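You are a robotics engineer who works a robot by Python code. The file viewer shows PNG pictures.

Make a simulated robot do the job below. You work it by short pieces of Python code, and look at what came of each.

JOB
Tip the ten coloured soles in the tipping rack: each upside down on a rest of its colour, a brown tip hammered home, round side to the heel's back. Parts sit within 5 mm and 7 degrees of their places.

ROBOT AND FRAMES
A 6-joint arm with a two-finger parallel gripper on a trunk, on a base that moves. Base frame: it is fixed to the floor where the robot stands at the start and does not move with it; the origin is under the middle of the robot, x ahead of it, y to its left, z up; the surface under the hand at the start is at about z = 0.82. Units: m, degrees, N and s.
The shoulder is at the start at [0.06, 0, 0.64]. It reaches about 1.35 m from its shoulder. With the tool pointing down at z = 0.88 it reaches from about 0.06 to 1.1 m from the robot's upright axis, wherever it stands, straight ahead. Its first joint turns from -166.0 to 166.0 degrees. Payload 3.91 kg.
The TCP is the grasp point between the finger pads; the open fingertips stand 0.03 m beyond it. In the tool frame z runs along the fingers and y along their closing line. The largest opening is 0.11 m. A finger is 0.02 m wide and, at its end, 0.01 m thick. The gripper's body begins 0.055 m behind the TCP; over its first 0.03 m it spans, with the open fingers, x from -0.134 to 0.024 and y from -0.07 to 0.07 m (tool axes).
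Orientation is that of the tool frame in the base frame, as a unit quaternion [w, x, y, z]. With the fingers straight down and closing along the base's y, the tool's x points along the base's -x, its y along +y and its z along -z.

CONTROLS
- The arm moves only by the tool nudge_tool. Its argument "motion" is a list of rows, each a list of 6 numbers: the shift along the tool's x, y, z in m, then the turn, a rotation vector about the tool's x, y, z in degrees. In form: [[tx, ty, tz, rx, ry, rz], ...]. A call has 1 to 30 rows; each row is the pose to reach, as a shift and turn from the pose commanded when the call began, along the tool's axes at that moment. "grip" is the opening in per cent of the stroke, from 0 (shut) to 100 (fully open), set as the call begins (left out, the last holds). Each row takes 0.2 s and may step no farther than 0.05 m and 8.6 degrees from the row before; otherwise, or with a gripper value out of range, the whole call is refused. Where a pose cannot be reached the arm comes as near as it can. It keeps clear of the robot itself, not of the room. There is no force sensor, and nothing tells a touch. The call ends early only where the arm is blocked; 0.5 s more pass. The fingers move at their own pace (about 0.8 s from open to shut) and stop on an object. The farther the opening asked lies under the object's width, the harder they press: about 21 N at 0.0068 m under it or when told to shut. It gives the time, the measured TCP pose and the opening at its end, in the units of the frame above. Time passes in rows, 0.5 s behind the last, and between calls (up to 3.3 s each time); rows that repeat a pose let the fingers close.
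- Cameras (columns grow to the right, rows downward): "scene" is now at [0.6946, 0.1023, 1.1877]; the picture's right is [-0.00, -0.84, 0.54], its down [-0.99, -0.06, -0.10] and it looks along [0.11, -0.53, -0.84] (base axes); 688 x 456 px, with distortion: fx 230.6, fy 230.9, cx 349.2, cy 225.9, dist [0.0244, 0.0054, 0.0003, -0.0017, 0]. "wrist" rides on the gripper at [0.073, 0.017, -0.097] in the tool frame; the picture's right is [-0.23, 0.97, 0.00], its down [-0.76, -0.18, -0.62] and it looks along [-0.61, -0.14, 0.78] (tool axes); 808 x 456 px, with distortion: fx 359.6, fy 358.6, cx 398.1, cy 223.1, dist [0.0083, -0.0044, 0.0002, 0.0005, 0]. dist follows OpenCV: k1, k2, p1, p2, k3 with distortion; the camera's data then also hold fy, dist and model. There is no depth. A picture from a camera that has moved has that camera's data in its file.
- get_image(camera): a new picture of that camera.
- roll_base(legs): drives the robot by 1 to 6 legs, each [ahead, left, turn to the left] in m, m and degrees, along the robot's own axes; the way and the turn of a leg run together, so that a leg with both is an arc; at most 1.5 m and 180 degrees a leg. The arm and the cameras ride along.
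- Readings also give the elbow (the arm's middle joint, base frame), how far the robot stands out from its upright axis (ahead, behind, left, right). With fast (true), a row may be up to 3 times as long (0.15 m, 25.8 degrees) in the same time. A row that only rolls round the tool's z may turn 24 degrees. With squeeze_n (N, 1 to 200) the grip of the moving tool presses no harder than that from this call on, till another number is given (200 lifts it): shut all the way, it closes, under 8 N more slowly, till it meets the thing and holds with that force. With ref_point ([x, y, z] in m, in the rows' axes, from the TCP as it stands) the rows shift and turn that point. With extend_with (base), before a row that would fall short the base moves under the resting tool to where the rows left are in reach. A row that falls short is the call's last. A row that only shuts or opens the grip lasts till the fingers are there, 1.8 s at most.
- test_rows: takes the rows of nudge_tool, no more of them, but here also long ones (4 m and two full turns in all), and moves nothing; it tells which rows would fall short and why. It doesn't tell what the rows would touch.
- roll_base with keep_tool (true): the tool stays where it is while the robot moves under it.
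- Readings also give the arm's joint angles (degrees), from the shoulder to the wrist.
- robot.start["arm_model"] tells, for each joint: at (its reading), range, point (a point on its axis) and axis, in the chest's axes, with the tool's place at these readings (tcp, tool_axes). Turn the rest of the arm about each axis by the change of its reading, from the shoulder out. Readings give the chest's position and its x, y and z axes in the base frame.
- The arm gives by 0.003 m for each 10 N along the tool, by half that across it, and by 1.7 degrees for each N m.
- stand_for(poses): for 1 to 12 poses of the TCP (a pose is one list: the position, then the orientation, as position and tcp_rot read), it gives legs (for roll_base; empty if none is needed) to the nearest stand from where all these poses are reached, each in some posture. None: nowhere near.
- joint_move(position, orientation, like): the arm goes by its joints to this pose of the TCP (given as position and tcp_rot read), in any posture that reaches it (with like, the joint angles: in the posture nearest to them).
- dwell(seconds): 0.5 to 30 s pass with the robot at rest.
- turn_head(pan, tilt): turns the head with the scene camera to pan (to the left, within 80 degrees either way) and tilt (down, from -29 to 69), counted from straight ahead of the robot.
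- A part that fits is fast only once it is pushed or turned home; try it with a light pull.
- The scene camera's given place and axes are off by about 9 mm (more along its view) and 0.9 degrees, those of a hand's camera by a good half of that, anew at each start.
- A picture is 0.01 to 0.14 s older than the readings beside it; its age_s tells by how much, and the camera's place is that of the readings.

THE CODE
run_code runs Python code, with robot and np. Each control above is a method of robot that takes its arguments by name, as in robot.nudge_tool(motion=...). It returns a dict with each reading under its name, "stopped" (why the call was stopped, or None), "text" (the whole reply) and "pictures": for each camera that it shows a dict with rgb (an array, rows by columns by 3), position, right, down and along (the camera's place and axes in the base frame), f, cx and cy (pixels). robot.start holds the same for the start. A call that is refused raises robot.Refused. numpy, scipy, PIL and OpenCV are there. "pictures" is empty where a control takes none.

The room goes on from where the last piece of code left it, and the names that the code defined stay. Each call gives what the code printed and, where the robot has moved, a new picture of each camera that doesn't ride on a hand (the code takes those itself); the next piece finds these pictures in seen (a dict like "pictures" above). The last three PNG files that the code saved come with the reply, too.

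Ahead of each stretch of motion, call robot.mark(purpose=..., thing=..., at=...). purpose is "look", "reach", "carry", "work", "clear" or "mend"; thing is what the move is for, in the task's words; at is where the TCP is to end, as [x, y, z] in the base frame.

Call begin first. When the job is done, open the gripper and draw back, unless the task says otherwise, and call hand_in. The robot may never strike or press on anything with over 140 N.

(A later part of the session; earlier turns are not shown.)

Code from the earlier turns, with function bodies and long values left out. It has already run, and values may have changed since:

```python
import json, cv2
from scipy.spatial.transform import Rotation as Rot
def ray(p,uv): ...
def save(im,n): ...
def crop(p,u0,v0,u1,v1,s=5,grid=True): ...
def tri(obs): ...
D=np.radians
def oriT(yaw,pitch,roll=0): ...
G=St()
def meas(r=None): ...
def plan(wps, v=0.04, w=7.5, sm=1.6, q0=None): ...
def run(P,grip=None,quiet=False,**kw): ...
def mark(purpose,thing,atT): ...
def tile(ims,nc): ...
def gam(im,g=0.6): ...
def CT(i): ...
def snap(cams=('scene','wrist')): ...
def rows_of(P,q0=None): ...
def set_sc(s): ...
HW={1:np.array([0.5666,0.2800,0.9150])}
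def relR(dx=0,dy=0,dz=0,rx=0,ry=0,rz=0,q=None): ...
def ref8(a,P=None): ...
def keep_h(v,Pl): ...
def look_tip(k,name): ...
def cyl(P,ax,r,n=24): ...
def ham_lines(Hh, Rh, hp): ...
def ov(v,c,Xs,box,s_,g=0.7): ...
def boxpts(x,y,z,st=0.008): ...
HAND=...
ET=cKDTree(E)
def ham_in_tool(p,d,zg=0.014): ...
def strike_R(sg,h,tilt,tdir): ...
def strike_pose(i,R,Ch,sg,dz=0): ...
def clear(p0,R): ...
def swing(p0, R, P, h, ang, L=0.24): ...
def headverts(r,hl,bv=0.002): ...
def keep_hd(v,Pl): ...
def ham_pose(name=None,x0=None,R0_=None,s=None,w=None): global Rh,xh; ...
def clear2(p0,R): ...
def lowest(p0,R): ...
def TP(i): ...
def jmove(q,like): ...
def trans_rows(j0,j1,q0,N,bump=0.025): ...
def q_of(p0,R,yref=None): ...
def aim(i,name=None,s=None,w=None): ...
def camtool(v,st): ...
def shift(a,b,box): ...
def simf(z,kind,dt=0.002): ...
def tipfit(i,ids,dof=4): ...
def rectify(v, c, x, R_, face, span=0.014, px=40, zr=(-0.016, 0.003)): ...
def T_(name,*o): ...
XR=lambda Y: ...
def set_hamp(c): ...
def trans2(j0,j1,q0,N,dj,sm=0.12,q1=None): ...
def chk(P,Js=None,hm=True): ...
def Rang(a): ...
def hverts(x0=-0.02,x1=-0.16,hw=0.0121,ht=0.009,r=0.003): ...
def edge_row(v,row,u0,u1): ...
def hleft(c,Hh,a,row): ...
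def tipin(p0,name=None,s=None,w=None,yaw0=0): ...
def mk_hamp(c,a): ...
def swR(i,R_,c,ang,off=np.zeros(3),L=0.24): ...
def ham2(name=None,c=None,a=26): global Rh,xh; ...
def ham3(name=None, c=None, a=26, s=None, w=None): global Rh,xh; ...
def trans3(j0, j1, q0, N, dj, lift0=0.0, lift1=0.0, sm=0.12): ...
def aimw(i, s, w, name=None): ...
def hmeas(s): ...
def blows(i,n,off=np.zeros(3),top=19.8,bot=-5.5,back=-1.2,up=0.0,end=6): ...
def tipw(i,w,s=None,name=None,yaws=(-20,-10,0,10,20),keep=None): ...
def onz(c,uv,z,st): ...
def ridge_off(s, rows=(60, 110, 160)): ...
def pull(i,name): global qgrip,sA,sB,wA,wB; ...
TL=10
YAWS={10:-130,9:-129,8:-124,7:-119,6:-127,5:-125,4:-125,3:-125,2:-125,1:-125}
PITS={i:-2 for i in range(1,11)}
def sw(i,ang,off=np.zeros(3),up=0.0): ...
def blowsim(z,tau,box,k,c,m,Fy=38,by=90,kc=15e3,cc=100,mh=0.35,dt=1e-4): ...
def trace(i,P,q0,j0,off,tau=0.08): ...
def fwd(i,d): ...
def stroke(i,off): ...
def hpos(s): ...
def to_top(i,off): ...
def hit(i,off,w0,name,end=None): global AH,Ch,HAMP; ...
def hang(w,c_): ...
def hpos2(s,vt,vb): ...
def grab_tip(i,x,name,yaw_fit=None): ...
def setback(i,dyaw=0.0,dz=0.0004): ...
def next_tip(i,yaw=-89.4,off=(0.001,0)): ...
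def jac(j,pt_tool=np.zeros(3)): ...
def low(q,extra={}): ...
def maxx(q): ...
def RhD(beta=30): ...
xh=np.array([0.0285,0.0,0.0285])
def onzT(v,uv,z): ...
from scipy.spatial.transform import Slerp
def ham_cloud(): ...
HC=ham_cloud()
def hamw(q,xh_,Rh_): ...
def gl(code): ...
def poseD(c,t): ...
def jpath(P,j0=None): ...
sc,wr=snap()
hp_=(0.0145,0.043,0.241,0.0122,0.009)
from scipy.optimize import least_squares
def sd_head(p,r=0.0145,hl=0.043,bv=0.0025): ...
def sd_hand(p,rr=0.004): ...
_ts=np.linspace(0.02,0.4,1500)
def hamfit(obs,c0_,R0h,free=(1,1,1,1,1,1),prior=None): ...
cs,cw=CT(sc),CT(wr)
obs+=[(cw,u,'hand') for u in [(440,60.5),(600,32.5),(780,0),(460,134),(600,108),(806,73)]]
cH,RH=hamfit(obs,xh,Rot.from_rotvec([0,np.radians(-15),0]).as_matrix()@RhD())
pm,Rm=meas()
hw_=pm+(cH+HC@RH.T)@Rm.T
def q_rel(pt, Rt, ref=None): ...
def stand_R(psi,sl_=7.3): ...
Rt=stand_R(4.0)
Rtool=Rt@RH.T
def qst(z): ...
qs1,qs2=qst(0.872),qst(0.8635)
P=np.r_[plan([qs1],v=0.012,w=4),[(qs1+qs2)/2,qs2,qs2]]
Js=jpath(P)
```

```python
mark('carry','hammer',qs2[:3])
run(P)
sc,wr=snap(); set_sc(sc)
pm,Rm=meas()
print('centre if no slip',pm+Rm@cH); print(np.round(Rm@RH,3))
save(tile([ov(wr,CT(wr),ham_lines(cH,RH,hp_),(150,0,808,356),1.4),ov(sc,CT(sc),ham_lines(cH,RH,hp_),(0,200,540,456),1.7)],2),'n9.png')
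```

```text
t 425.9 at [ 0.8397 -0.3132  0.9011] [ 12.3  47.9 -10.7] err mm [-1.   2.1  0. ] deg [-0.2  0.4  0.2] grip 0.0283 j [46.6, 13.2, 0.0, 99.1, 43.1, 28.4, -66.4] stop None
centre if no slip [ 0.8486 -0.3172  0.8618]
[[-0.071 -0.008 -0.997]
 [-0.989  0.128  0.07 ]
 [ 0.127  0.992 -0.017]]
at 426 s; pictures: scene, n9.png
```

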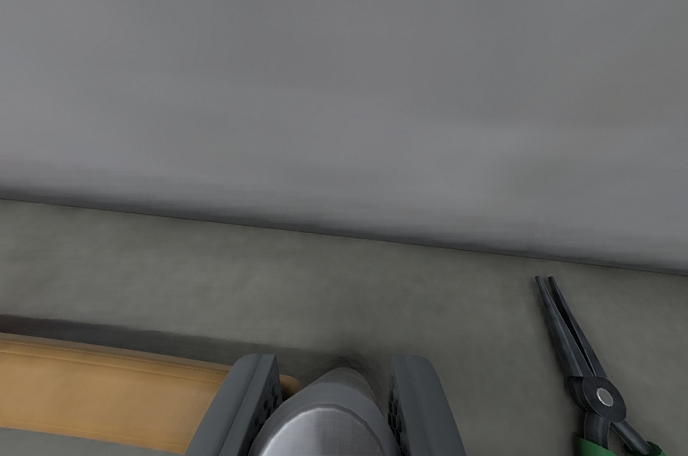

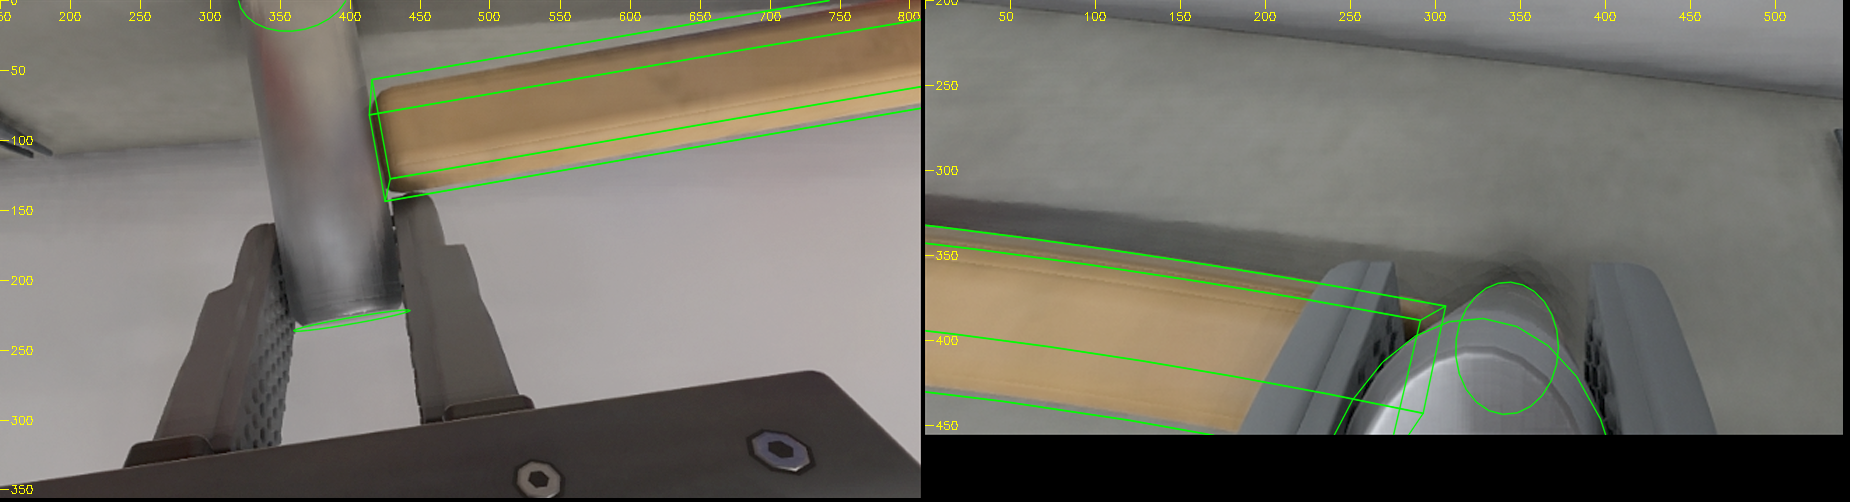

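```python
mark('clear','hammer',G.q[:3])
run([G.q,G.q],grip=0.046)
sc,wr=snap(); set_sc(sc)
save(tile([ov(wr,CT(wr),ham_lines(cH,RH,hp_),(150,0,808,356),1.4),ov(sc,CT(sc),ham_lines(cH,RH,hp_),(0,200,540,456),1.7)],2),'n10.png')
```

```text
t 426.6 at [ 0.8398 -0.3128  0.9011] [ 12.   47.3 -10.4] err mm [-0.9  2.4  0. ] deg [-0.5 -0.1  0.6] grip 0.0462 j [46.5, 13.3, 0.0, 98.9, 41.9, 28.7, -65.3] stop None
at 427 s; pictures: scene, n10.png
```

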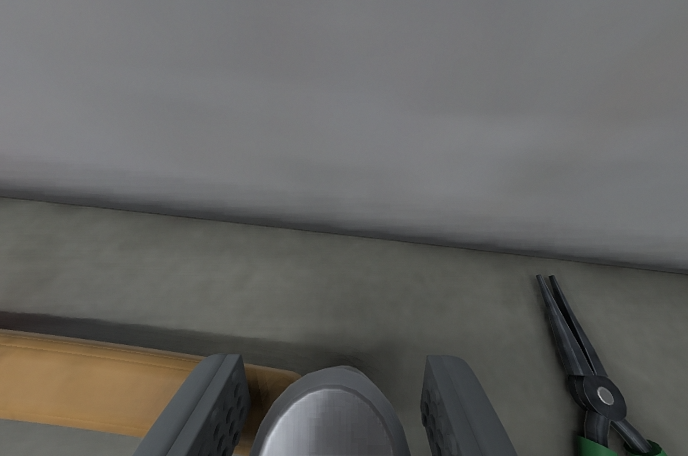

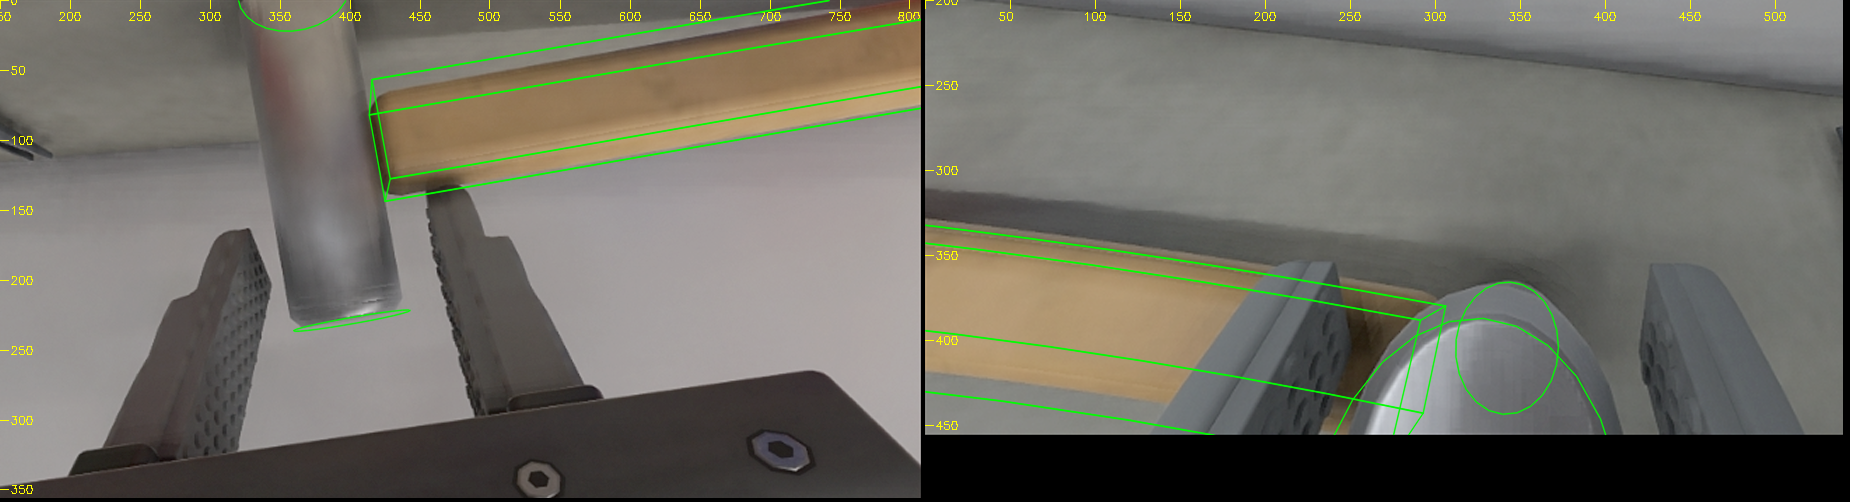

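```python
sc,wr=snap(); set_sc(sc)
save(gam(crop(sc,0,280,540,456,3.4),0.8),'n11a.png')
save(gam(crop(wr,280,0,808,260,3.4),0.7),'n11b.png')
```

```text
at 427 s; pictures: n11a.png, n11b.png
```

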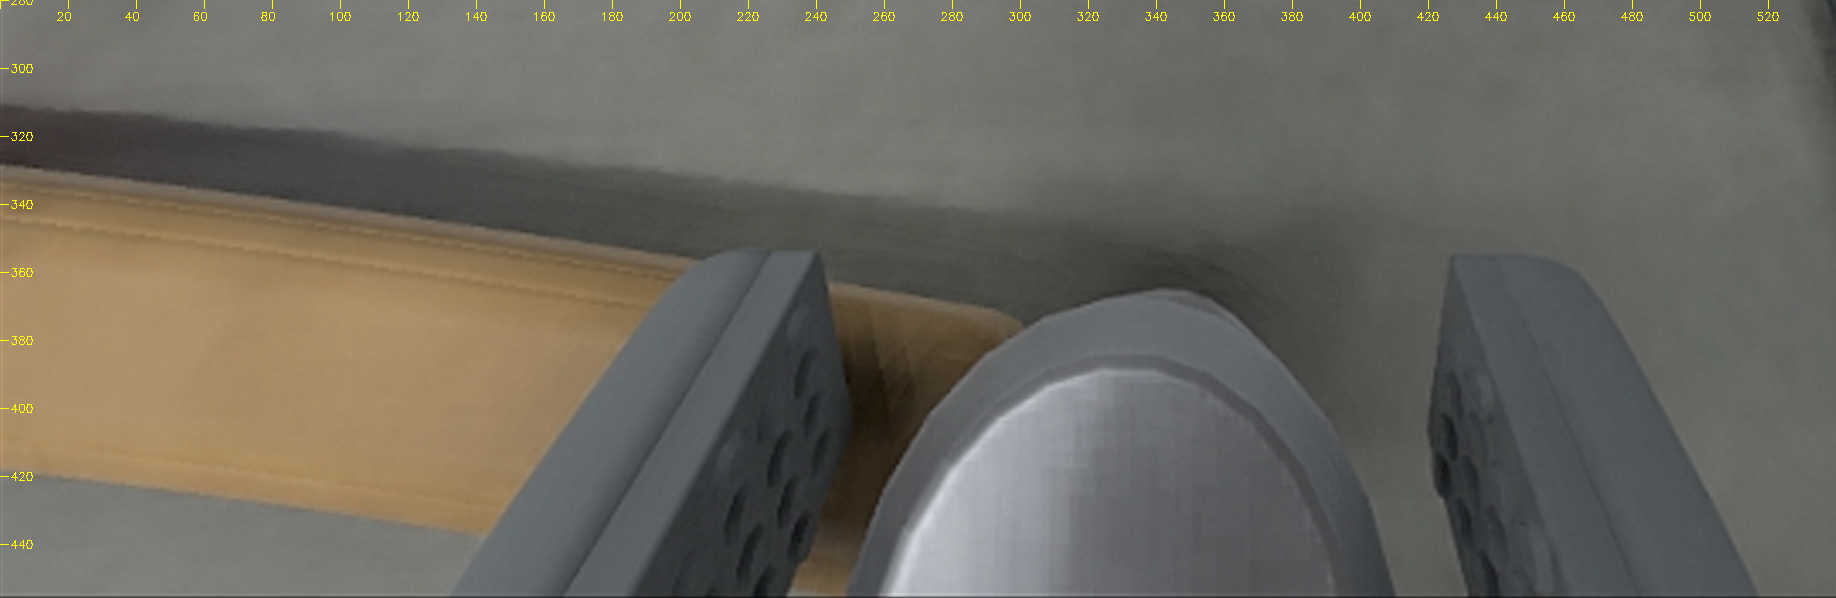

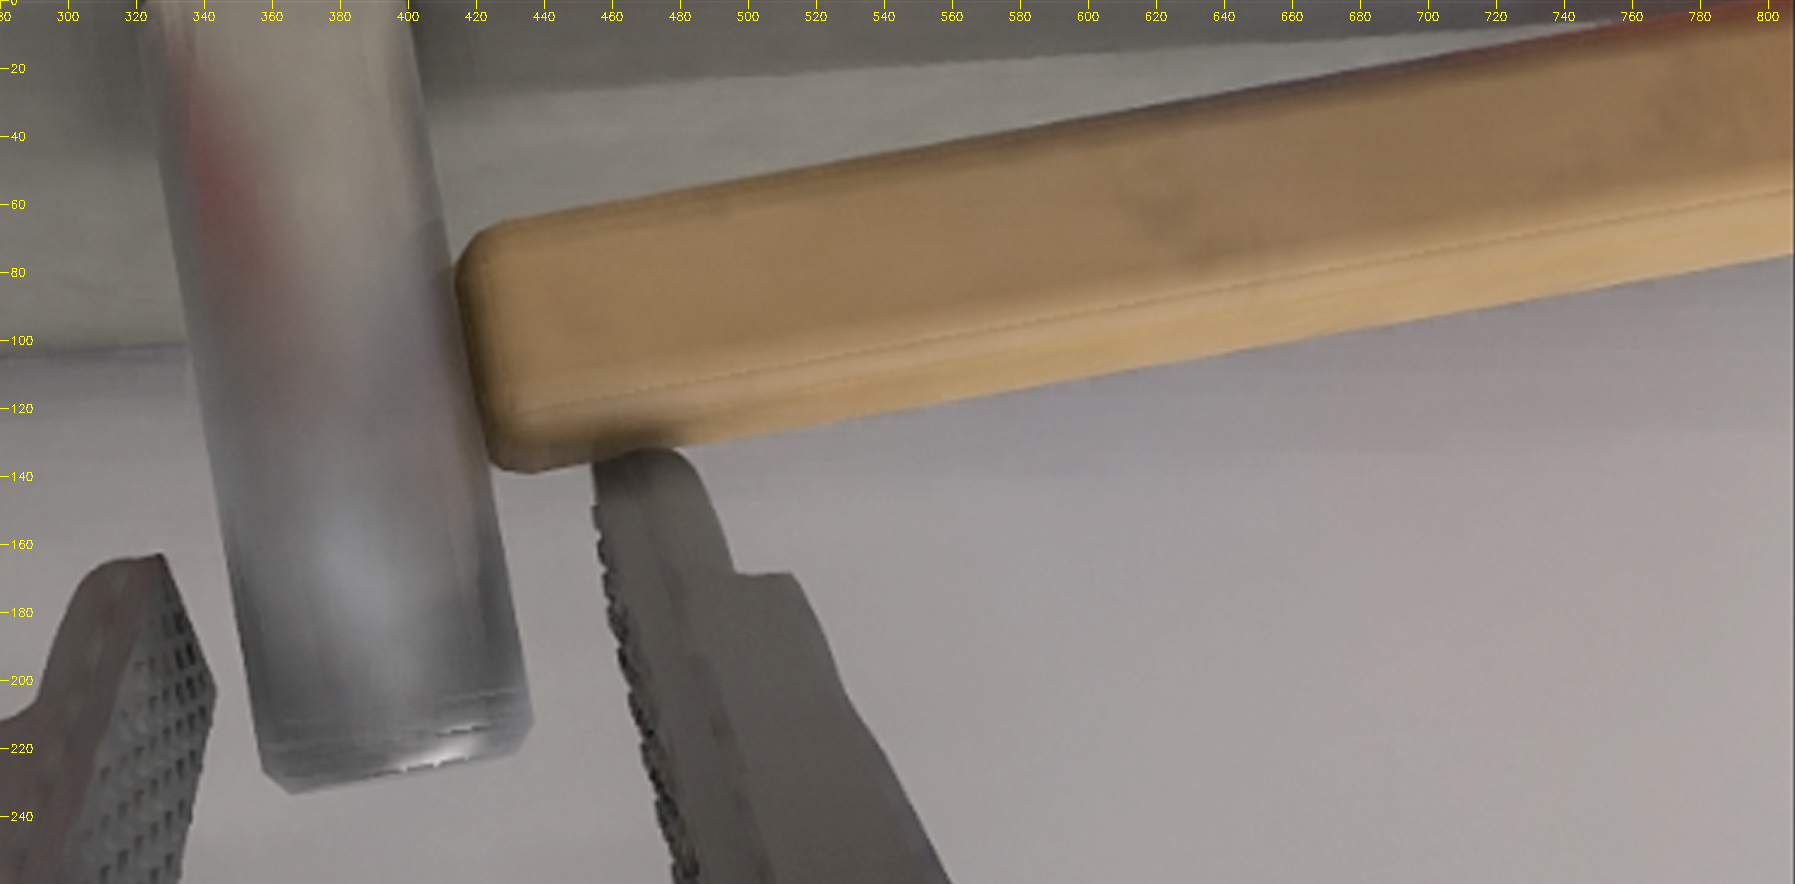

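```python
cs,cw=CT(sc),CT(wr)
obs=[(cs,u,'hand') for u in [(0,328),(100,341.5),(200,355.5),(260,365),(0,418.5),(100,431),(140,436.5)]]
obs+=[(cs,u,'head') for u in [(343,365),(310,372.5),(290,385),(272,403),(255,438),(375,386),(395,410),(407,445)]]
obs+=[(cs,u,'face+') for u in [(330,388),(290,405),(265,442),(370,403),(390,435)]]
obs+=[(cw,u,'head') for u in [(321.5,0),(334,90),(357,224),(400,0),(411,65),(436,205),(400,227.5)]]
obs+=[(cw,u,'hand') for u in [(440,62.5),(600,34),(780,0.5),(500,128.5),(600,110.5),(806,75)]]
cH2,RH2=hamfit(obs,cH,RH)
pm,Rm=meas()
HS_c=pm+Rm@cH2; HS_R=Rm@RH2
print(HS_c); print(np.round(HS_R,3))
psi=np.degrees(np.arctan2(-HS_R[0,0],-HS_R[1,0])); print('psi',psi)
RhC=np.array([[-1.,0,0],[0,0,-1],[0,-1,0]]).T  # hammer axes in the tool for grip C
RhC=np.c_[[-1.,0,0],[0,0,-1.],[0,-1.,0]]; print(np.linalg.det(RhC))
RC=stand_R(psi)@RhC.T
def qC(dz): return q_of(HS_c-RC@np.array([0,0,dz]),RC)
for dz in (0.075,-0.008,-0.012): print(qC(dz),low(qC(dz)),maxx(qC(dz)))
```

```text
fit [-1.  -0.9  1.4 -0.3  1.2  0.2] res [ 0.3  0.2  0.5  0.7  0.9  0.7  0.6 -0.5  0.2  0.   0.1 -0.3  0.   0.3 -0.1 -0.3 -0.2 -0.2  0.  -0.1 -0.4 -0.2 -0.3  0.1 -0.1 -0.1 -0.9 -1.  -0.8  0.1 -0.  -0.3 -0.3]
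[ 0.8501 -0.3176  0.8616]
[[-0.069  0.024 -0.997]
 [-0.99   0.122  0.071]
 [ 0.123  0.992  0.015]]
psi 3.9781009271069427
1.0
[  0.8507  -0.3081   0.936  -93.9781   7.3      0.    ] {'fing': 0.905, 'body': 0.987, 'neck': 1.01, 'wrist': 1.076, 'head': 0.95, 'wcam': 1.0} 0.916
[  0.85    -0.3186   0.8537 -93.9781   7.3      0.    ] {'fing': 0.823, 'body': 0.905, 'neck': 0.927, 'wrist': 0.994, 'head': 0.867, 'wcam': 0.918} 0.916
[  0.85    -0.3191   0.8497 -93.9781   7.3      0.    ] {'fing': 0.819, 'body': 0.901, 'neck': 0.923, 'wrist': 0.99, 'head': 0.863, 'wcam': 0.914} 0.916
at 427 s; pictures: none, as the robot has not moved
```

```python
from scipy.spatial import cKDTree
def dense_ham():
    pts=[]
    for a in np.linspace(0,2*np.pi,32,endpoint=False):
        for l in np.linspace(-0.043,0.043,30): pts.append([0.0145*np.cos(a),l,0.0145*np.sin(a)])
        for rr in (0.004,0.008,0.011):
            for l in (-0.043,0.043): pts.append([rr*np.cos(a),l,rr*np.sin(a)])
    for l in np.linspace(0.0145,0.256,80):
        for a in np.linspace(-1,1,7):
            for b in (-1,1): pts.append([-l,a*0.012,b*0.009]); pts.append([-l,b*0.012,a*0.009])
    return np.array(pts)
HCD=dense_ham()
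def hclear(q,c_,R_):
    T_=cKDTree(c_+HCD@R_.T); Rq=oriT(*q[3:])
    return {k:round(1e3*T_.query(q[:3]+v@Rq.T)[0].min()) for k,v in HAND.items()}
def spath(kp,v=0.03,w=7.0,n=None):
    # kp: list of (p,R); smooth path by arc parameter with slerp
    ps=np.array([k[0] for k in kp]); Rs=Rot.from_matrix([k[1] for k in kp])
    seg=[max(np.linalg.norm(ps[i+1]-ps[i])/v,np.degrees((Rs[i].inv()*Rs[i+1]).magnitude())/w,1e-6) for i in range(len(kp)-1)]
    tt=np.r_[0,np.cumsum(seg)]; N=n or int(np.ceil(tt[-1]+1))
    u=np.linspace(0,1,N+1)[1:]
    e=min(0.45,1.0/N*1.0)
    # trapezoid velocity profile
    uu=np.linspace(0,1,1001); vv=np.minimum(1,np.minimum(uu,1-uu)/e+1e-3); ss_=np.cumsum(vv); ss_=(ss_-ss_[0])/(ss_[-1]-ss_[0])
    t=np.clip(np.interp(u,uu,ss_)*tt[-1],0,tt[-1]); S=Slerp(tt,Rs)
    out=[]; yr=G.q[3]
    for ti in t:
        wnd=min(0.7,ti,tt[-1]-ti); tw=np.clip(ti+np.linspace(-wnd,wnd,9),0,tt[-1])
        p=np.array([np.interp(tw,tt,ps[:,k]).mean() for k in range(3)]); R_=S(tw).mean().as_matrix()
        q=q_of(p,R_,yr); yr=q[3]; out.append(q)
    return np.array(out)
Ra=oriT(*G.q[3:]); pa=G.q[:3].copy()
sl2=Slerp([0,1],Rot.from_matrix([Ra,RC]))
qh=qC(0.09)
kp=[(pa,Ra),(pa-Ra[:,2]*0.02+[0,0,0.008],Ra),(pa-Ra[:,2]*0.035+[0,0,0.035],sl2(0.1).as_matrix()),(np.array([0.825,-0.31,0.975]),sl2(0.55).as_matrix()),(np.array([0.845,-0.306,0.965]),sl2(0.92).as_matrix()),(qh[:3],RC)]
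P=spath(kp,v=0.03,w=7.5); Js=jpath(P); print(len(P))
chk(P,Js,hm=False)
for q in P: print(maxx(q),min(hclear(q,HS_c,HS_R).items(),key=lambda t:t[1]))
print(robot.test_rows(motion=rows_of(P))['text'][:300])
```

```text
17
[  0.832  -0.315   0.913  12.416  47.483 -10.907] wcam 42 step 14 0.1 [ 47.  13.  -0.  99.  41.  29. -65.]
[ 0.821 -0.315  0.937  6.8   46.675 -8.447] wcam 57 step 26 4.2 [ 47.  11.  -0.  98.  34.  30. -54.]
[ 0.816 -0.314  0.956 -2.118 45.008 -4.766] head 63 step 20 7.0 [ 46.  10.  -0.  96.  25.  32. -39.]
[  0.816  -0.314   0.962 -10.734  42.936  -1.546] head 59 step 6 7.1 [ 45.  10.  -0.  95.  16.  33. -25.]
[  0.818  -0.313   0.964 -18.89   40.549   1.122] head 53 step 3 7.1 [ 44.  11.  -0.  94.   9.  35. -12.]
[  0.819  -0.312   0.966 -26.611  37.91    3.242] head 49 step 3 7.1 [43. 11.  0. 92.  3. 38.  0.]
[  0.821  -0.312   0.969 -33.94   35.078   4.837] head 43 step 3 7.1 [42. 12. -0. 90. -2. 42. 10.]
[  0.822  -0.311   0.971 -40.93   32.109   5.941] head 41 step 3 7.1 [41. 13. -0. 88. -6. 46. 19.]
[  0.824  -0.31    0.973 -47.64   29.051   6.59 ] head 39 step 3 7.1 [41. 14. -0. 86. -8. 51. 28.]
[  0.826  -0.31    0.974 -54.126  25.949   6.82 ] head 39 step 3 7.1 [40. 15. -0. 84. -9. 55. 35.]
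[  0.83   -0.309   0.973 -60.44   22.844   6.662] head 40 step 4 7.1 [ 40.  17.  -0.  82. -10.  60.  42.]
[  0.833  -0.308   0.971 -66.632  19.774   6.146] head 39 step 4 7.1 [ 40.  18.  -0.  79. -11.  65.  48.]
[  0.837  -0.308   0.969 -72.746  16.772   5.297] head 41 step 4 7.1 [ 39.  20.  -0.  77. -11.  69.  54.]
[  0.84   -0.307   0.967 -78.818  13.873   4.135] body 38 step 4 7.1 [ 39.  22.  -0.  74. -10.  74.  60.]
[  0.844  -0.306   0.965 -84.883  11.108   2.679] body 34 step 5 7.1 [39. 23. -0. 72. -9. 78. 66.]
[  0.848  -0.306   0.957 -90.967   8.51    0.948] wrist 24 step 9 7.1 [40. 25. -0. 70. -8. 82. 71.]
[  0.851  -0.306   0.951 -93.978   7.3     0.   ] wrist 17 step 6 3.5 [40. 26. -0. 69. -7. 83. 74.]
0.882 ('fing', 0)
0.87 ('fing', 4)
0.87 ('fing', 23)
0.875 ('fing', 29)
0.881 ('fing', 31)
0.885 ('fing', 32)
0.89 ('fing', 34)
0.892 ('fing', 36)
0.894 ('fing', 38)
0.895 ('fing', 39)
0.895 ('fing', 37)
0.894 ('fing', 35)
0.892 ('fing', 33)
0.895 ('fing', 31)
0.9 ('fing', 29)
0.909 ('fing', 22)
0.916 ('fing', 17)
every row is in reach
at 427 s; pictures: scene
```

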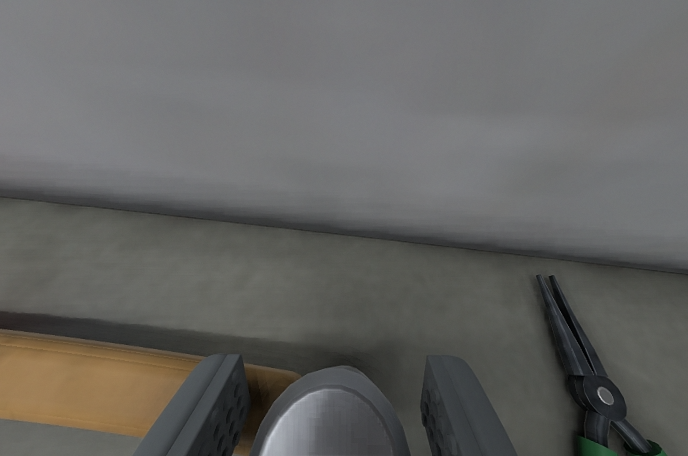

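```python
pm,Rm=meas()
g_=cv2.GaussianBlur(sc['rgb'].astype(np.float32).mean(2),(0,0),0.8)
for u in (60,200,349,480,620):
    v0=int(197+ (u/688)*76); col=g_[v0-12:v0+12,u-3:u+4].mean(1); vv=v0-12+np.argmin(col)
    d=Rm@ray(cs,(u,vv)).reshape(-1,3)[0]; p=pm+Rm@cs['position']
    print(u,vv,np.round(p+d*(0.8195-p[2])/d[2],4))
for k,v in HAND.items(): print(k,np.round(v.min(0),3),np.round(v.max(0),3))
```

```text
60 203 [ 0.9345 -0.1454  0.8195]
200 218 [ 0.9357 -0.2225  0.8195]
349 234 [ 0.9374 -0.3177  0.8195]
480 250 [ 0.9378 -0.4087  0.8195]
620 266 [ 0.9392 -0.5074  0.8195]
fing [-0.01  -0.028 -0.055] [0.01  0.028 0.03 ]
body [-0.024 -0.058 -0.085] [ 0.024  0.058 -0.055]
neck [-0.03  -0.056 -0.15 ] [ 0.03   0.056 -0.078]
wrist [-0.064 -0.064 -0.269] [ 0.064  0.064 -0.142]
head [-0.12  -0.034 -0.11 ] [-0.024  0.034 -0.008]
wcam [ 0.045 -0.01  -0.135] [ 0.105  0.042 -0.078]
at 427 s; pictures: none, as the robot has not moved
```

```python
mark('reach','hammer',qC(-0.009)[:3])
q0_=G.q.copy(); q0_[:3]=(G.q[:3]*0.6+P[0][:3]*0.4)
run(np.r_[[q0_],P])
sc,wr=snap(); set_sc(sc)
pm,Rm=meas()
cP,RP=Rm.T@(HS_c-pm),Rm.T@HS_R
print(cP)
save(tile([ov(wr,CT(wr),ham_lines(cP,RP,hp_),(200,0,620,300),2.0),ov(sc,CT(sc),ham_lines(cP,RP,hp_),(200,150,500,456),2.6)],2),'n12.png')
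```

```text
t 430.7 at [ 0.8488 -0.3059  0.9504] [-94.    7.3   0.2] err mm [-2.   0.3 -0.5] deg [-0.  -0.   0.2] grip 0.0462 j [39.7, 25.1, 0.0, 69.5, -7.0, 82.9, 74.1] stop None
[-0.0003  0.0018  0.0896]
at 431 s; pictures: scene, n12.png
```

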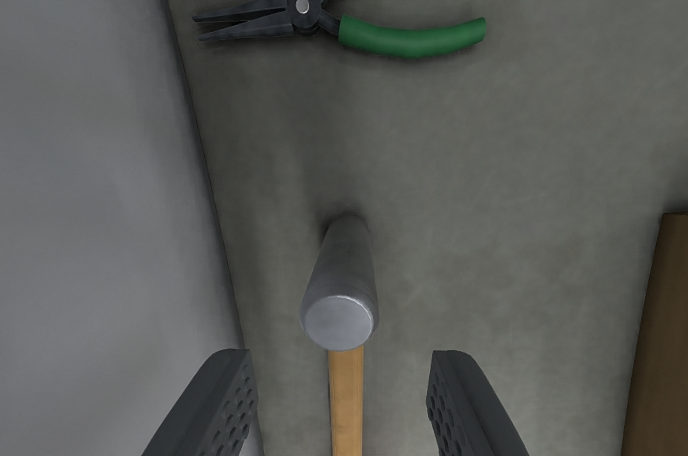

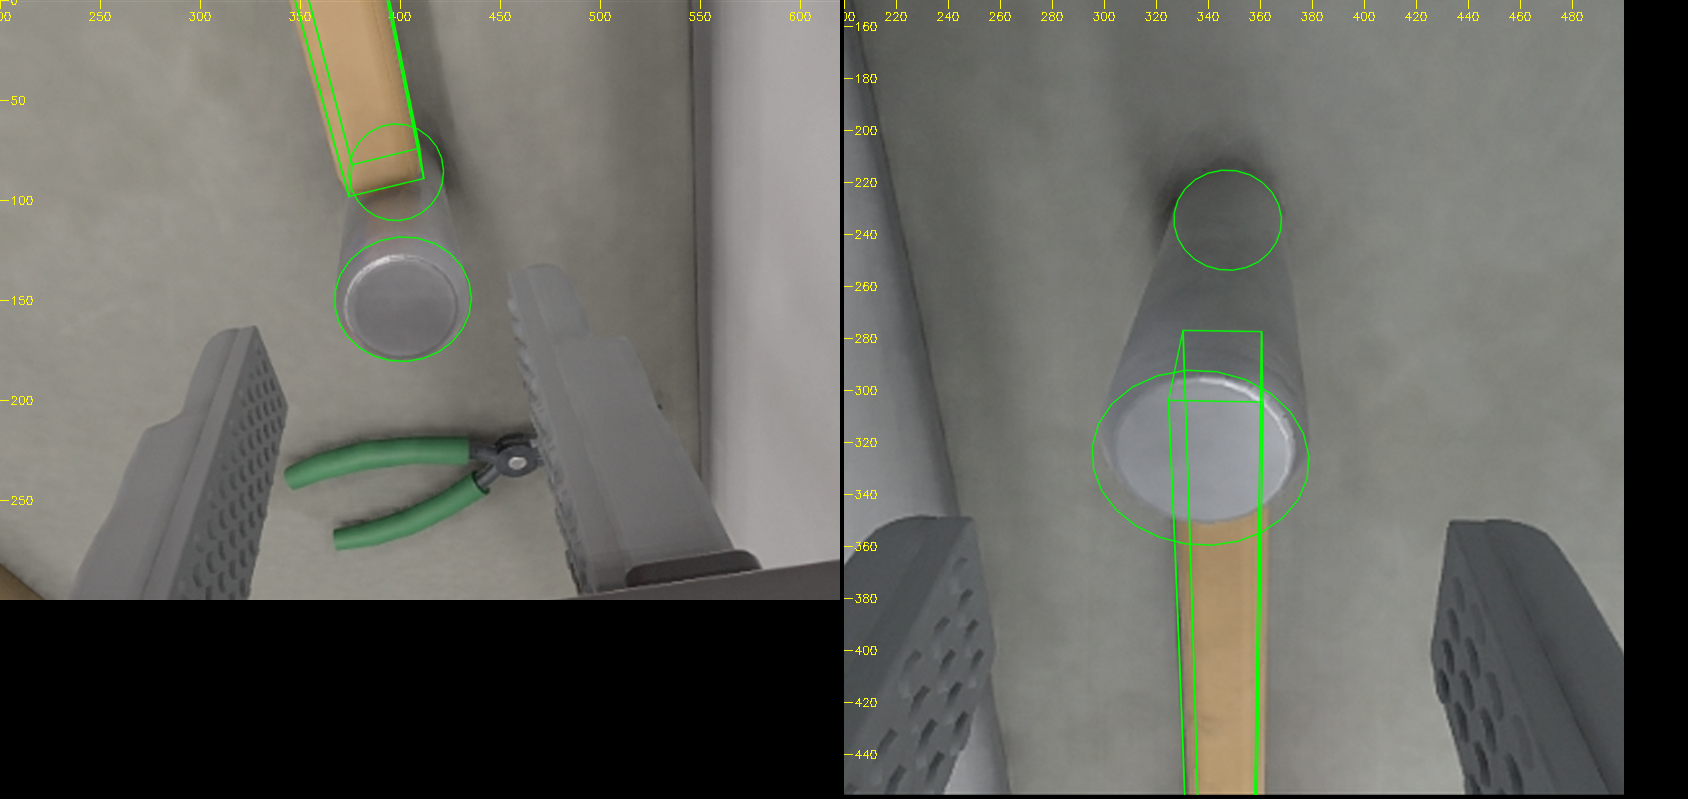

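```python
cs,cw=CT(sc),CT(wr)
obs=[(cs,u,'face+') for u in [(304.5,322),(372.5,324),(339,295.5),(339,350.5)]]
obs+=[(cs,u,'head') for u in [(300,315),(377.5,318),(347,214),(315,262),(372,262)]]
obs+=[(cs,u,'hand') for u in [(328.5,360),(363,360),(331,450),(361,450)]]
obs+=[(cw,u,'face+') for u in [(372.5,153),(428.5,153),(400.5,128),(400.5,178)]]
obs+=[(cw,u,'head') for u in [(368.5,150),(432,150)]]
obs+=[(cw,u,'hand') for u in [(345,0),(368,88),(395,0),(411,85)]]
cP2,RP2=hamfit(obs,cP,RP)
print(np.round(cP2,4)); print(np.round(RP2,3)); print('top',np.round(cP2+RP2[:,1]*0.043,4),'bottom',np.round(cP2-RP2[:,1]*0.043,4))
print('tri top',tri([(cs,(338.3,321.5)),(cw,(400.5,152.8))]))
print(pm+Rm@cP2, np.round(Rm@RP2,3))
save(tile([ov(wr,cw,ham_lines(cP2,RP2,hp_),(300,0,500,220),4),ov(sc,cs,ham_lines(cP2,RP2,hp_),(250,190,450,410),4)],2),'n13.png')
```

```text
fit [-1.5 -0.1  0.1 -0.8  0.1 -0.4] res [-0.1 -0.2 -0.3 -0.1 -0.5 -0.9  0.2  0.  -0.   0.4  1.1  1.4  0.5 -0.  -0.   0.  -0.3 -0.7 -0.9  0.8  1.7  0.6  0.7]
[-0.0018  0.0017  0.0897]
[[-1.    -0.005 -0.007]
 [ 0.007  0.004 -1.   ]
 [ 0.005 -1.    -0.004]]
top [-0.002   0.0019  0.0467] bottom [-0.0015  0.0015  0.1327]
tri top (array([-0.0018,  0.002 ,  0.048 ]), [array([0.3, 0. ]), array([ 0.2, -0. ])])
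[ 0.8499 -0.3191  0.8617] [[-0.062  0.01  -0.998]
 [-0.991  0.121  0.063]
 [ 0.121  0.993  0.003]]
at 431 s; pictures: n13.png
```

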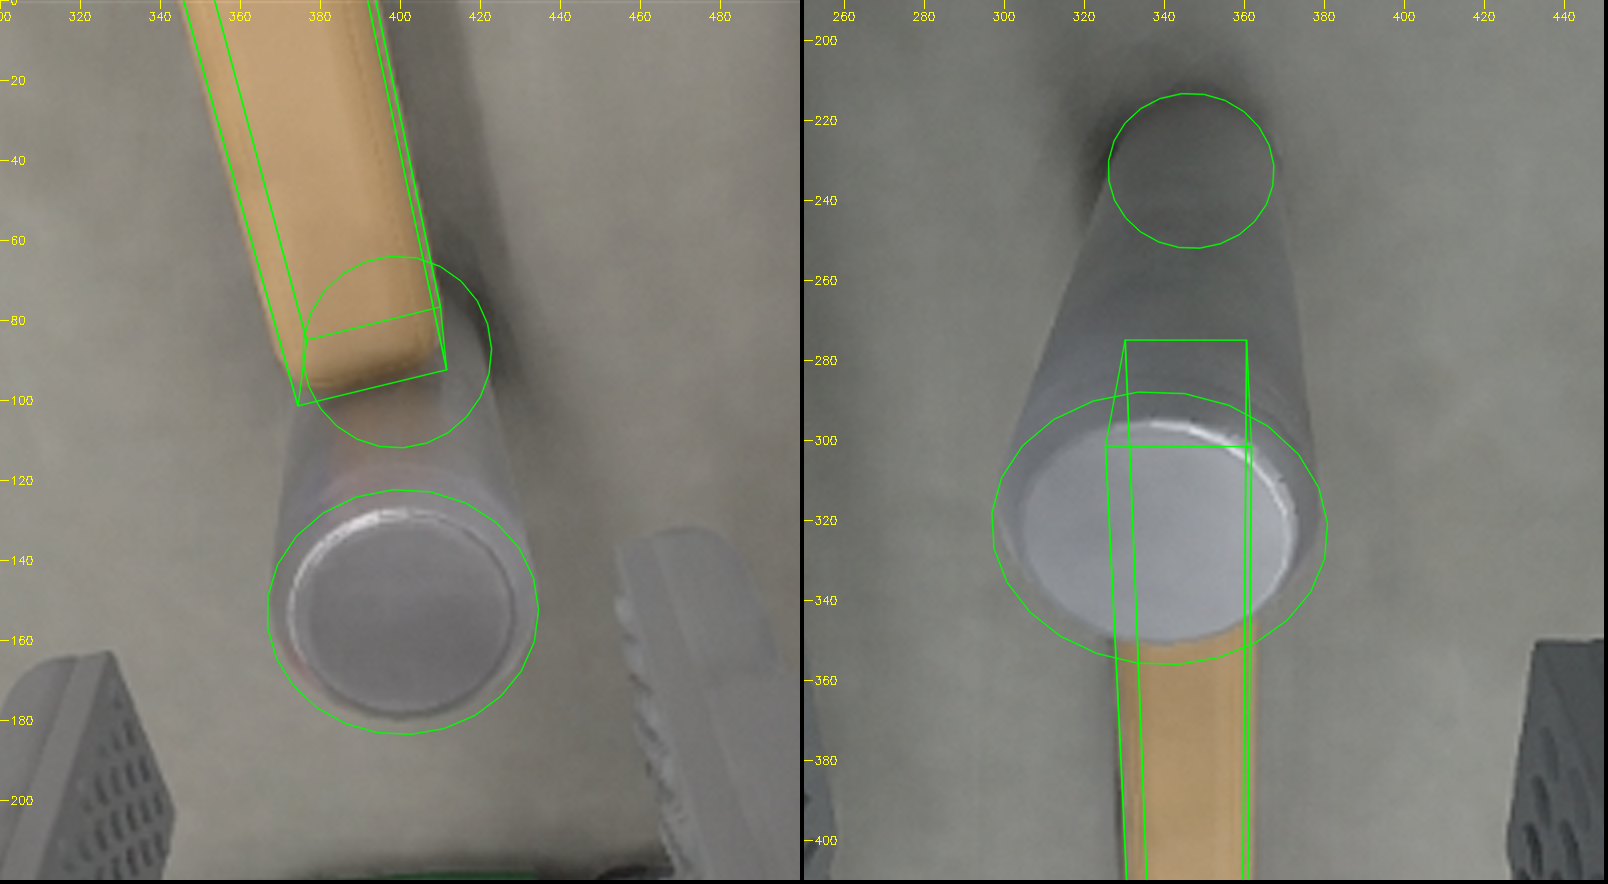

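```python
Ra=oriT(*G.q[3:])
qg=G.q.copy(); qg[:3]+=Ra@np.array([-0.0016,0.0014,0.097]); qg[3]+=0.3
qm=qg.copy(); qm[:3]-=Ra[:,2]*0.075
print(qg,low(qg),maxx(qg))
P=plan([qm,qg],v=0.022)
run(np.r_[P,[qg]])
sc,wr=snap(); set_sc(sc)
pm,Rm=meas()
HS_c=np.array([0.8499,-0.3191,0.8612]); 
cP,RP=Rm.T@(HS_c-pm),Rm.T@HS_R
print(cP)
hp_=(0.0145,0.0413,0.241,0.0122,0.0095)
save(tile([ov(wr,CT(wr),ham_lines(cP,RP,hp_),(150,0,650,456),1.8),ov(sc,CT(sc),ham_lines(cP,RP,hp_),(170,200,510,456),2.6)],2),'n14.png')
```

```text
[  0.8513  -0.3202   0.8549 -93.6781   7.3      0.    ] {'fing': 0.824, 'body': 0.906, 'neck': 0.928, 'wrist': 0.995, 'head': 0.869, 'wcam': 0.919} 0.917
t 432.6 at [ 0.8509 -0.3199  0.8553] [-93.6   7.3  -0. ] err mm [-0.4  0.3  0.4] deg [ 0.1 -0.  -0. ] grip 0.0462 j [40.5, 26.6, 0.0, 77.3, -7.1, 73.7, 73.9] stop None
[-0.     -0.0011 -0.0059]
at 433 s; pictures: scene, n14.png
```

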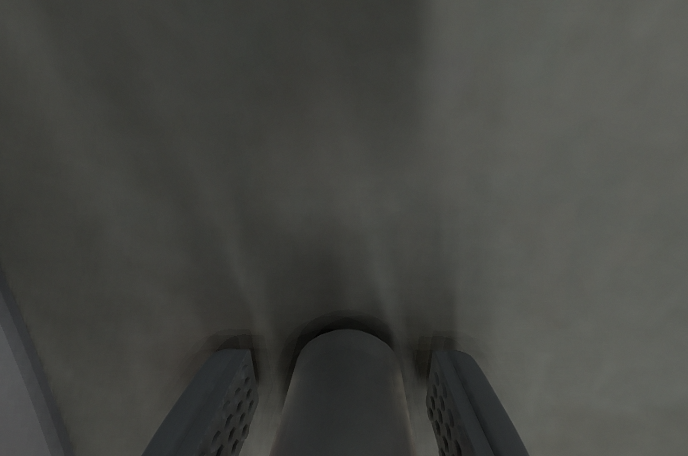

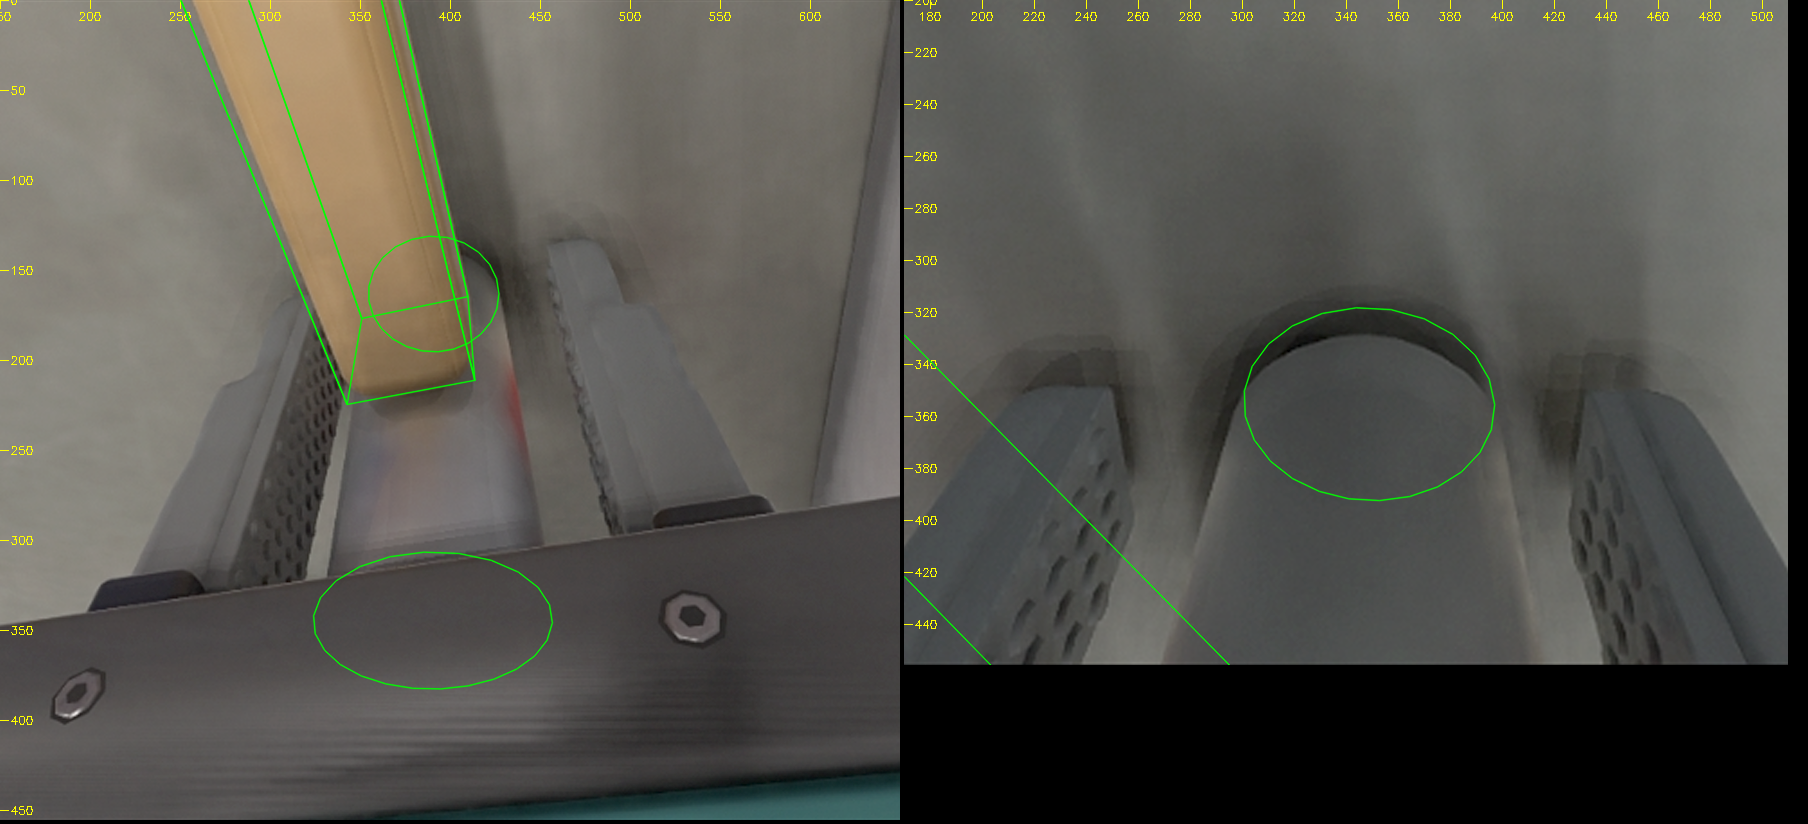

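```python
Ra=oriT(*G.q[3:])
qg=G.q.copy(); qg[:3]+=Ra@np.array([0,-0.0006,0.0018])
run([qg,qg,qg,qg],grip=0)
sc,wr=snap(); set_sc(sc)
pm,Rm=meas()
cP,RP=Rm.T@(HS_c-pm),Rm.T@HS_R
print(cP)
save(tile([ov(wr,CT(wr),ham_lines(cP,RP,hp_),(150,0,650,456),1.8),ov(sc,CT(sc),ham_lines(cP,RP,hp_),(170,200,510,456),2.6)],2),'n15.png')
for i in range(1,11):
    try: print(i,np.round(TP(i),4),np.round(HW[i],4))
    except Exception as e: print(i,e)
print(YAWS,PITS,TL)
```

```text
t 433.4 at [ 0.851  -0.3202  0.8549] [-93.6   7.3  -0. ] err mm [0.3 0.2 1.8] deg [ 0.1 -0.  -0. ] grip 0.0287 j [40.6, 26.7, 0.0, 77.2, -7.2, 73.7, 73.8] stop None
[ 0.0002 -0.0012 -0.0064]
1 [0.5666 0.28   0.9205] [0.5666 0.28   0.915 ]
2 [0.5669 0.1859 0.9205] [0.5669 0.1859 0.9152]
3 [0.5687 0.0963 0.9205] [0.5687 0.0963 0.9153]
4 [0.571  0.0027 0.9205] [0.571  0.0027 0.9147]
5 [ 0.5703 -0.0879  0.9205] [ 0.5703 -0.0879  0.9143]
6 [ 0.5727 -0.1801  0.9205] [ 0.5727 -0.1801  0.9155]
7 [ 0.573  -0.2725  0.9205] [ 0.573  -0.2725  0.9145]
8 [ 0.5747 -0.3647  0.9205] [ 0.5747 -0.3647  0.9162]
9 [ 0.5748 -0.4566  0.9205] [ 0.5748 -0.4566  0.9147]
10 [ 0.5771 -0.5473  0.9205] [ 0.5771 -0.5473  0.915 ]
{10: -129, 9: -129, 8: -124, 7: -119, 6: -127, 5: -125, 4: -125, 3: -125, 2: -125, 1: -125} {1: -2, 2: -2, 3: -2, 4: -2, 5: -2, 6: -2, 7: -2, 8: -2, 9: -2, 10: -2.5} 10
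at 433 s; pictures: scene, n15.png
```

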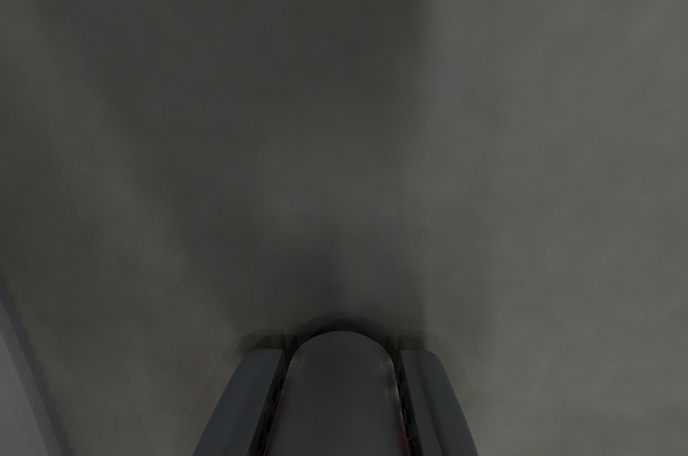

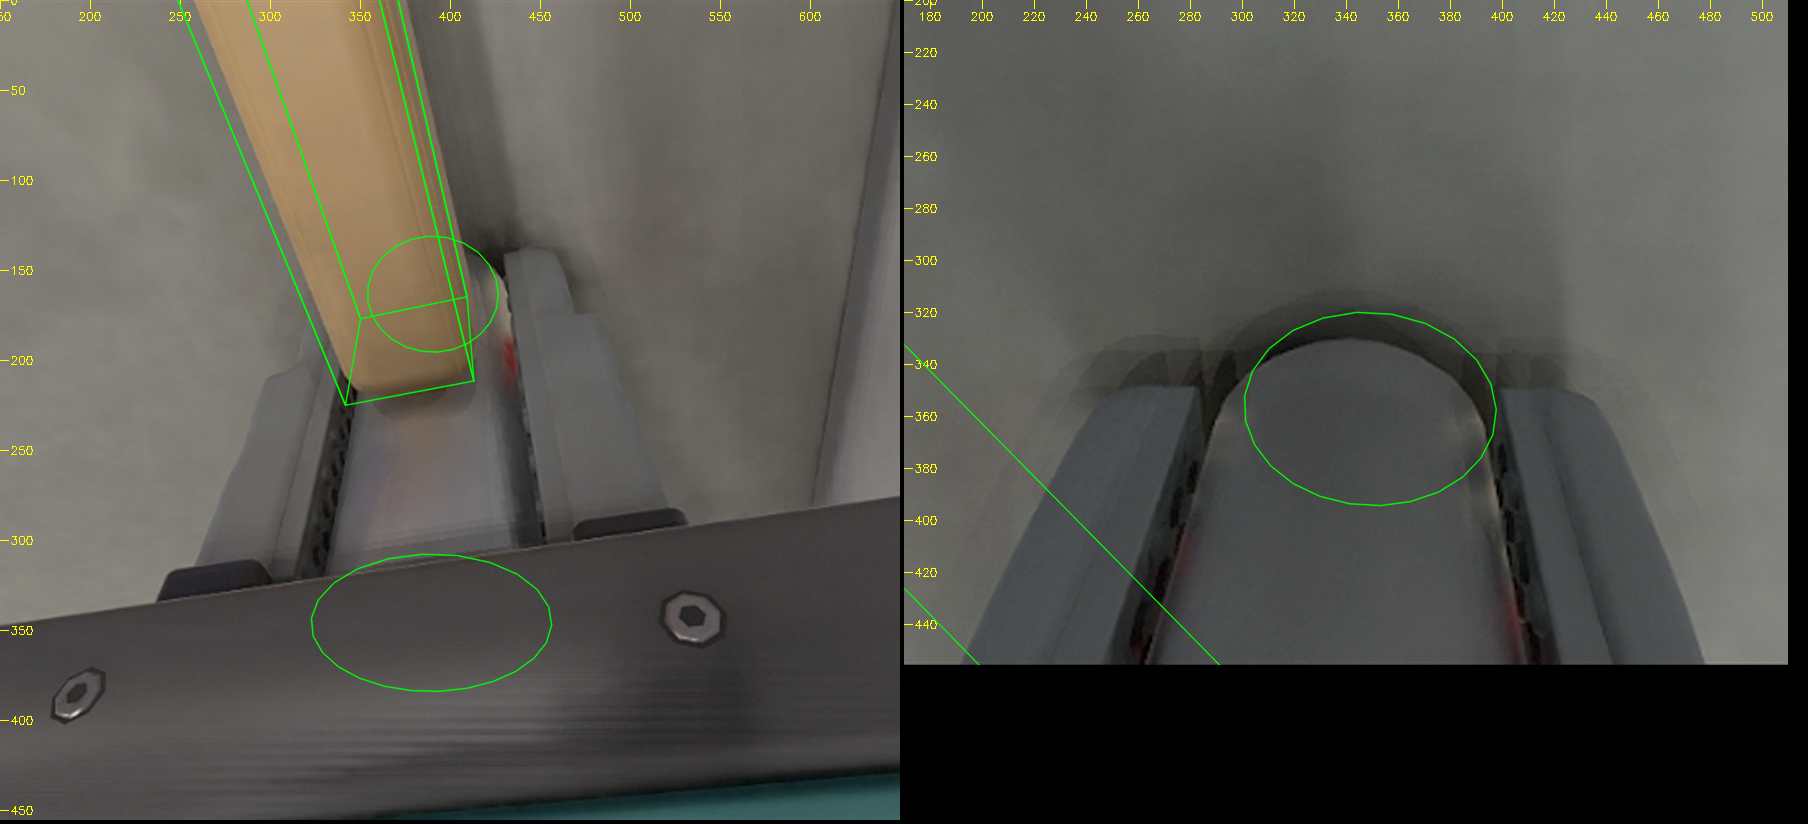

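```python
cC=np.array([0.0002,0.0,-0.0064]); FZ=0.035
def qtip(i,h,off=(0,0),yaw=-89.4):
    t=TP(i); return np.array([t[0]+off[0],t[1]+off[1],t[2]+FZ+h,yaw,0,0.])
qh=qtip(8,0.02)
qa=G.q.copy(); qa[2]+=0.025; qa[0]-=0.004; qa[4]=6
W_=[qa,[0.80,-0.33,0.95,-92.5,3,0],[0.70,-0.345,0.995,-91,1,0],[0.60,-0.362,1.0,-89.4,0,0],qh]
P=plan(W_,v=0.035,w=5); Js=jpath(P)
chk(P,Js,hm=False)
print([round(1e3*ET.query(hamw(q,cC,RhC))[0].min()) for q in P])
mark('carry','hammer',qh[:3])
run(np.r_[P,[qh]])
sc,wr=snap(); set_sc(sc)
save(tile([ov(wr,CT(wr),ham_lines(cC,RhC,hp_),(150,0,650,456),1.8),ov(sc,CT(sc),ham_lines(cC,RhC,hp_),(170,150,510,456),2.6)],2),'n16.png')
```

```text
[  0.849  -0.32    0.864 -93.665   6.75    0.   ] wrist 20 step 11 0.5 [41. 27.  0. 76. -7. 75. 74.]
[  0.837  -0.322   0.891 -93.44    5.474   0.   ] wrist 31 step 29 1.3 [41. 26.  0. 75. -5. 77. 72.]
[  0.819  -0.326   0.92  -92.989   4.245   0.   ] wrist 49 step 34 1.3 [42. 24.  0. 75. -4. 80. 70.]
[  0.798  -0.33    0.946 -92.517   3.155   0.   ] wrist 71 step 34 1.2 [44. 22. -0. 75. -3. 82. 68.]
[  0.77   -0.335   0.964 -92.048   2.397   0.   ] wrist 99 step 34 0.9 [45. 20.  0. 77. -2. 83. 66.]
[  0.739  -0.339   0.978 -91.579   1.772   0.   ] fing 97 step 35 0.8 [46. 17.  0. 79. -2. 83. 64.]
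[  0.707  -0.344   0.99  -91.101   1.178   0.   ] fing 91 step 34 0.8 [48. 15.  0. 81. -1. 84. 62.]
[  0.674  -0.349   0.996 -90.582   0.74    0.   ] fing 78 step 34 0.7 [50. 12.  0. 84. -1. 84. 60.]
[  0.64   -0.355   0.998 -90.037   0.398   0.   ] fing 56 step 35 0.6 [52.  9.  0. 87. -0. 84. 57.]
[  0.607  -0.361   0.996 -89.566   0.104   0.   ] fing 46 step 33 0.6 [54.  7.  0. 90. -0. 83. 55.]
[  0.583  -0.364   0.983 -89.4     0.      0.   ] fing 32 step 28 0.2 [55.  5.  0. 93.  0. 81. 53.]
[  0.575  -0.365   0.976 -89.4     0.      0.   ] fing 25 step 11 0.0 [56.  5.  0. 95.  0. 80. 53.]
[60, 72, 92, 115, 122, 103, 92, 86, 59, 40, 26, 19]
t 436.3 at [ 0.5742 -0.364   0.9757] [-89.4   0.1  -0.1] err mm [-0.5  0.7  0.2] deg [ 0.   0.1 -0.1] grip 0.0287 j [55.6, 4.6, 0.0, 94.8, -0.1, 80.4, 52.9] stop None
at 436 s; pictures: scene, n16.png
```

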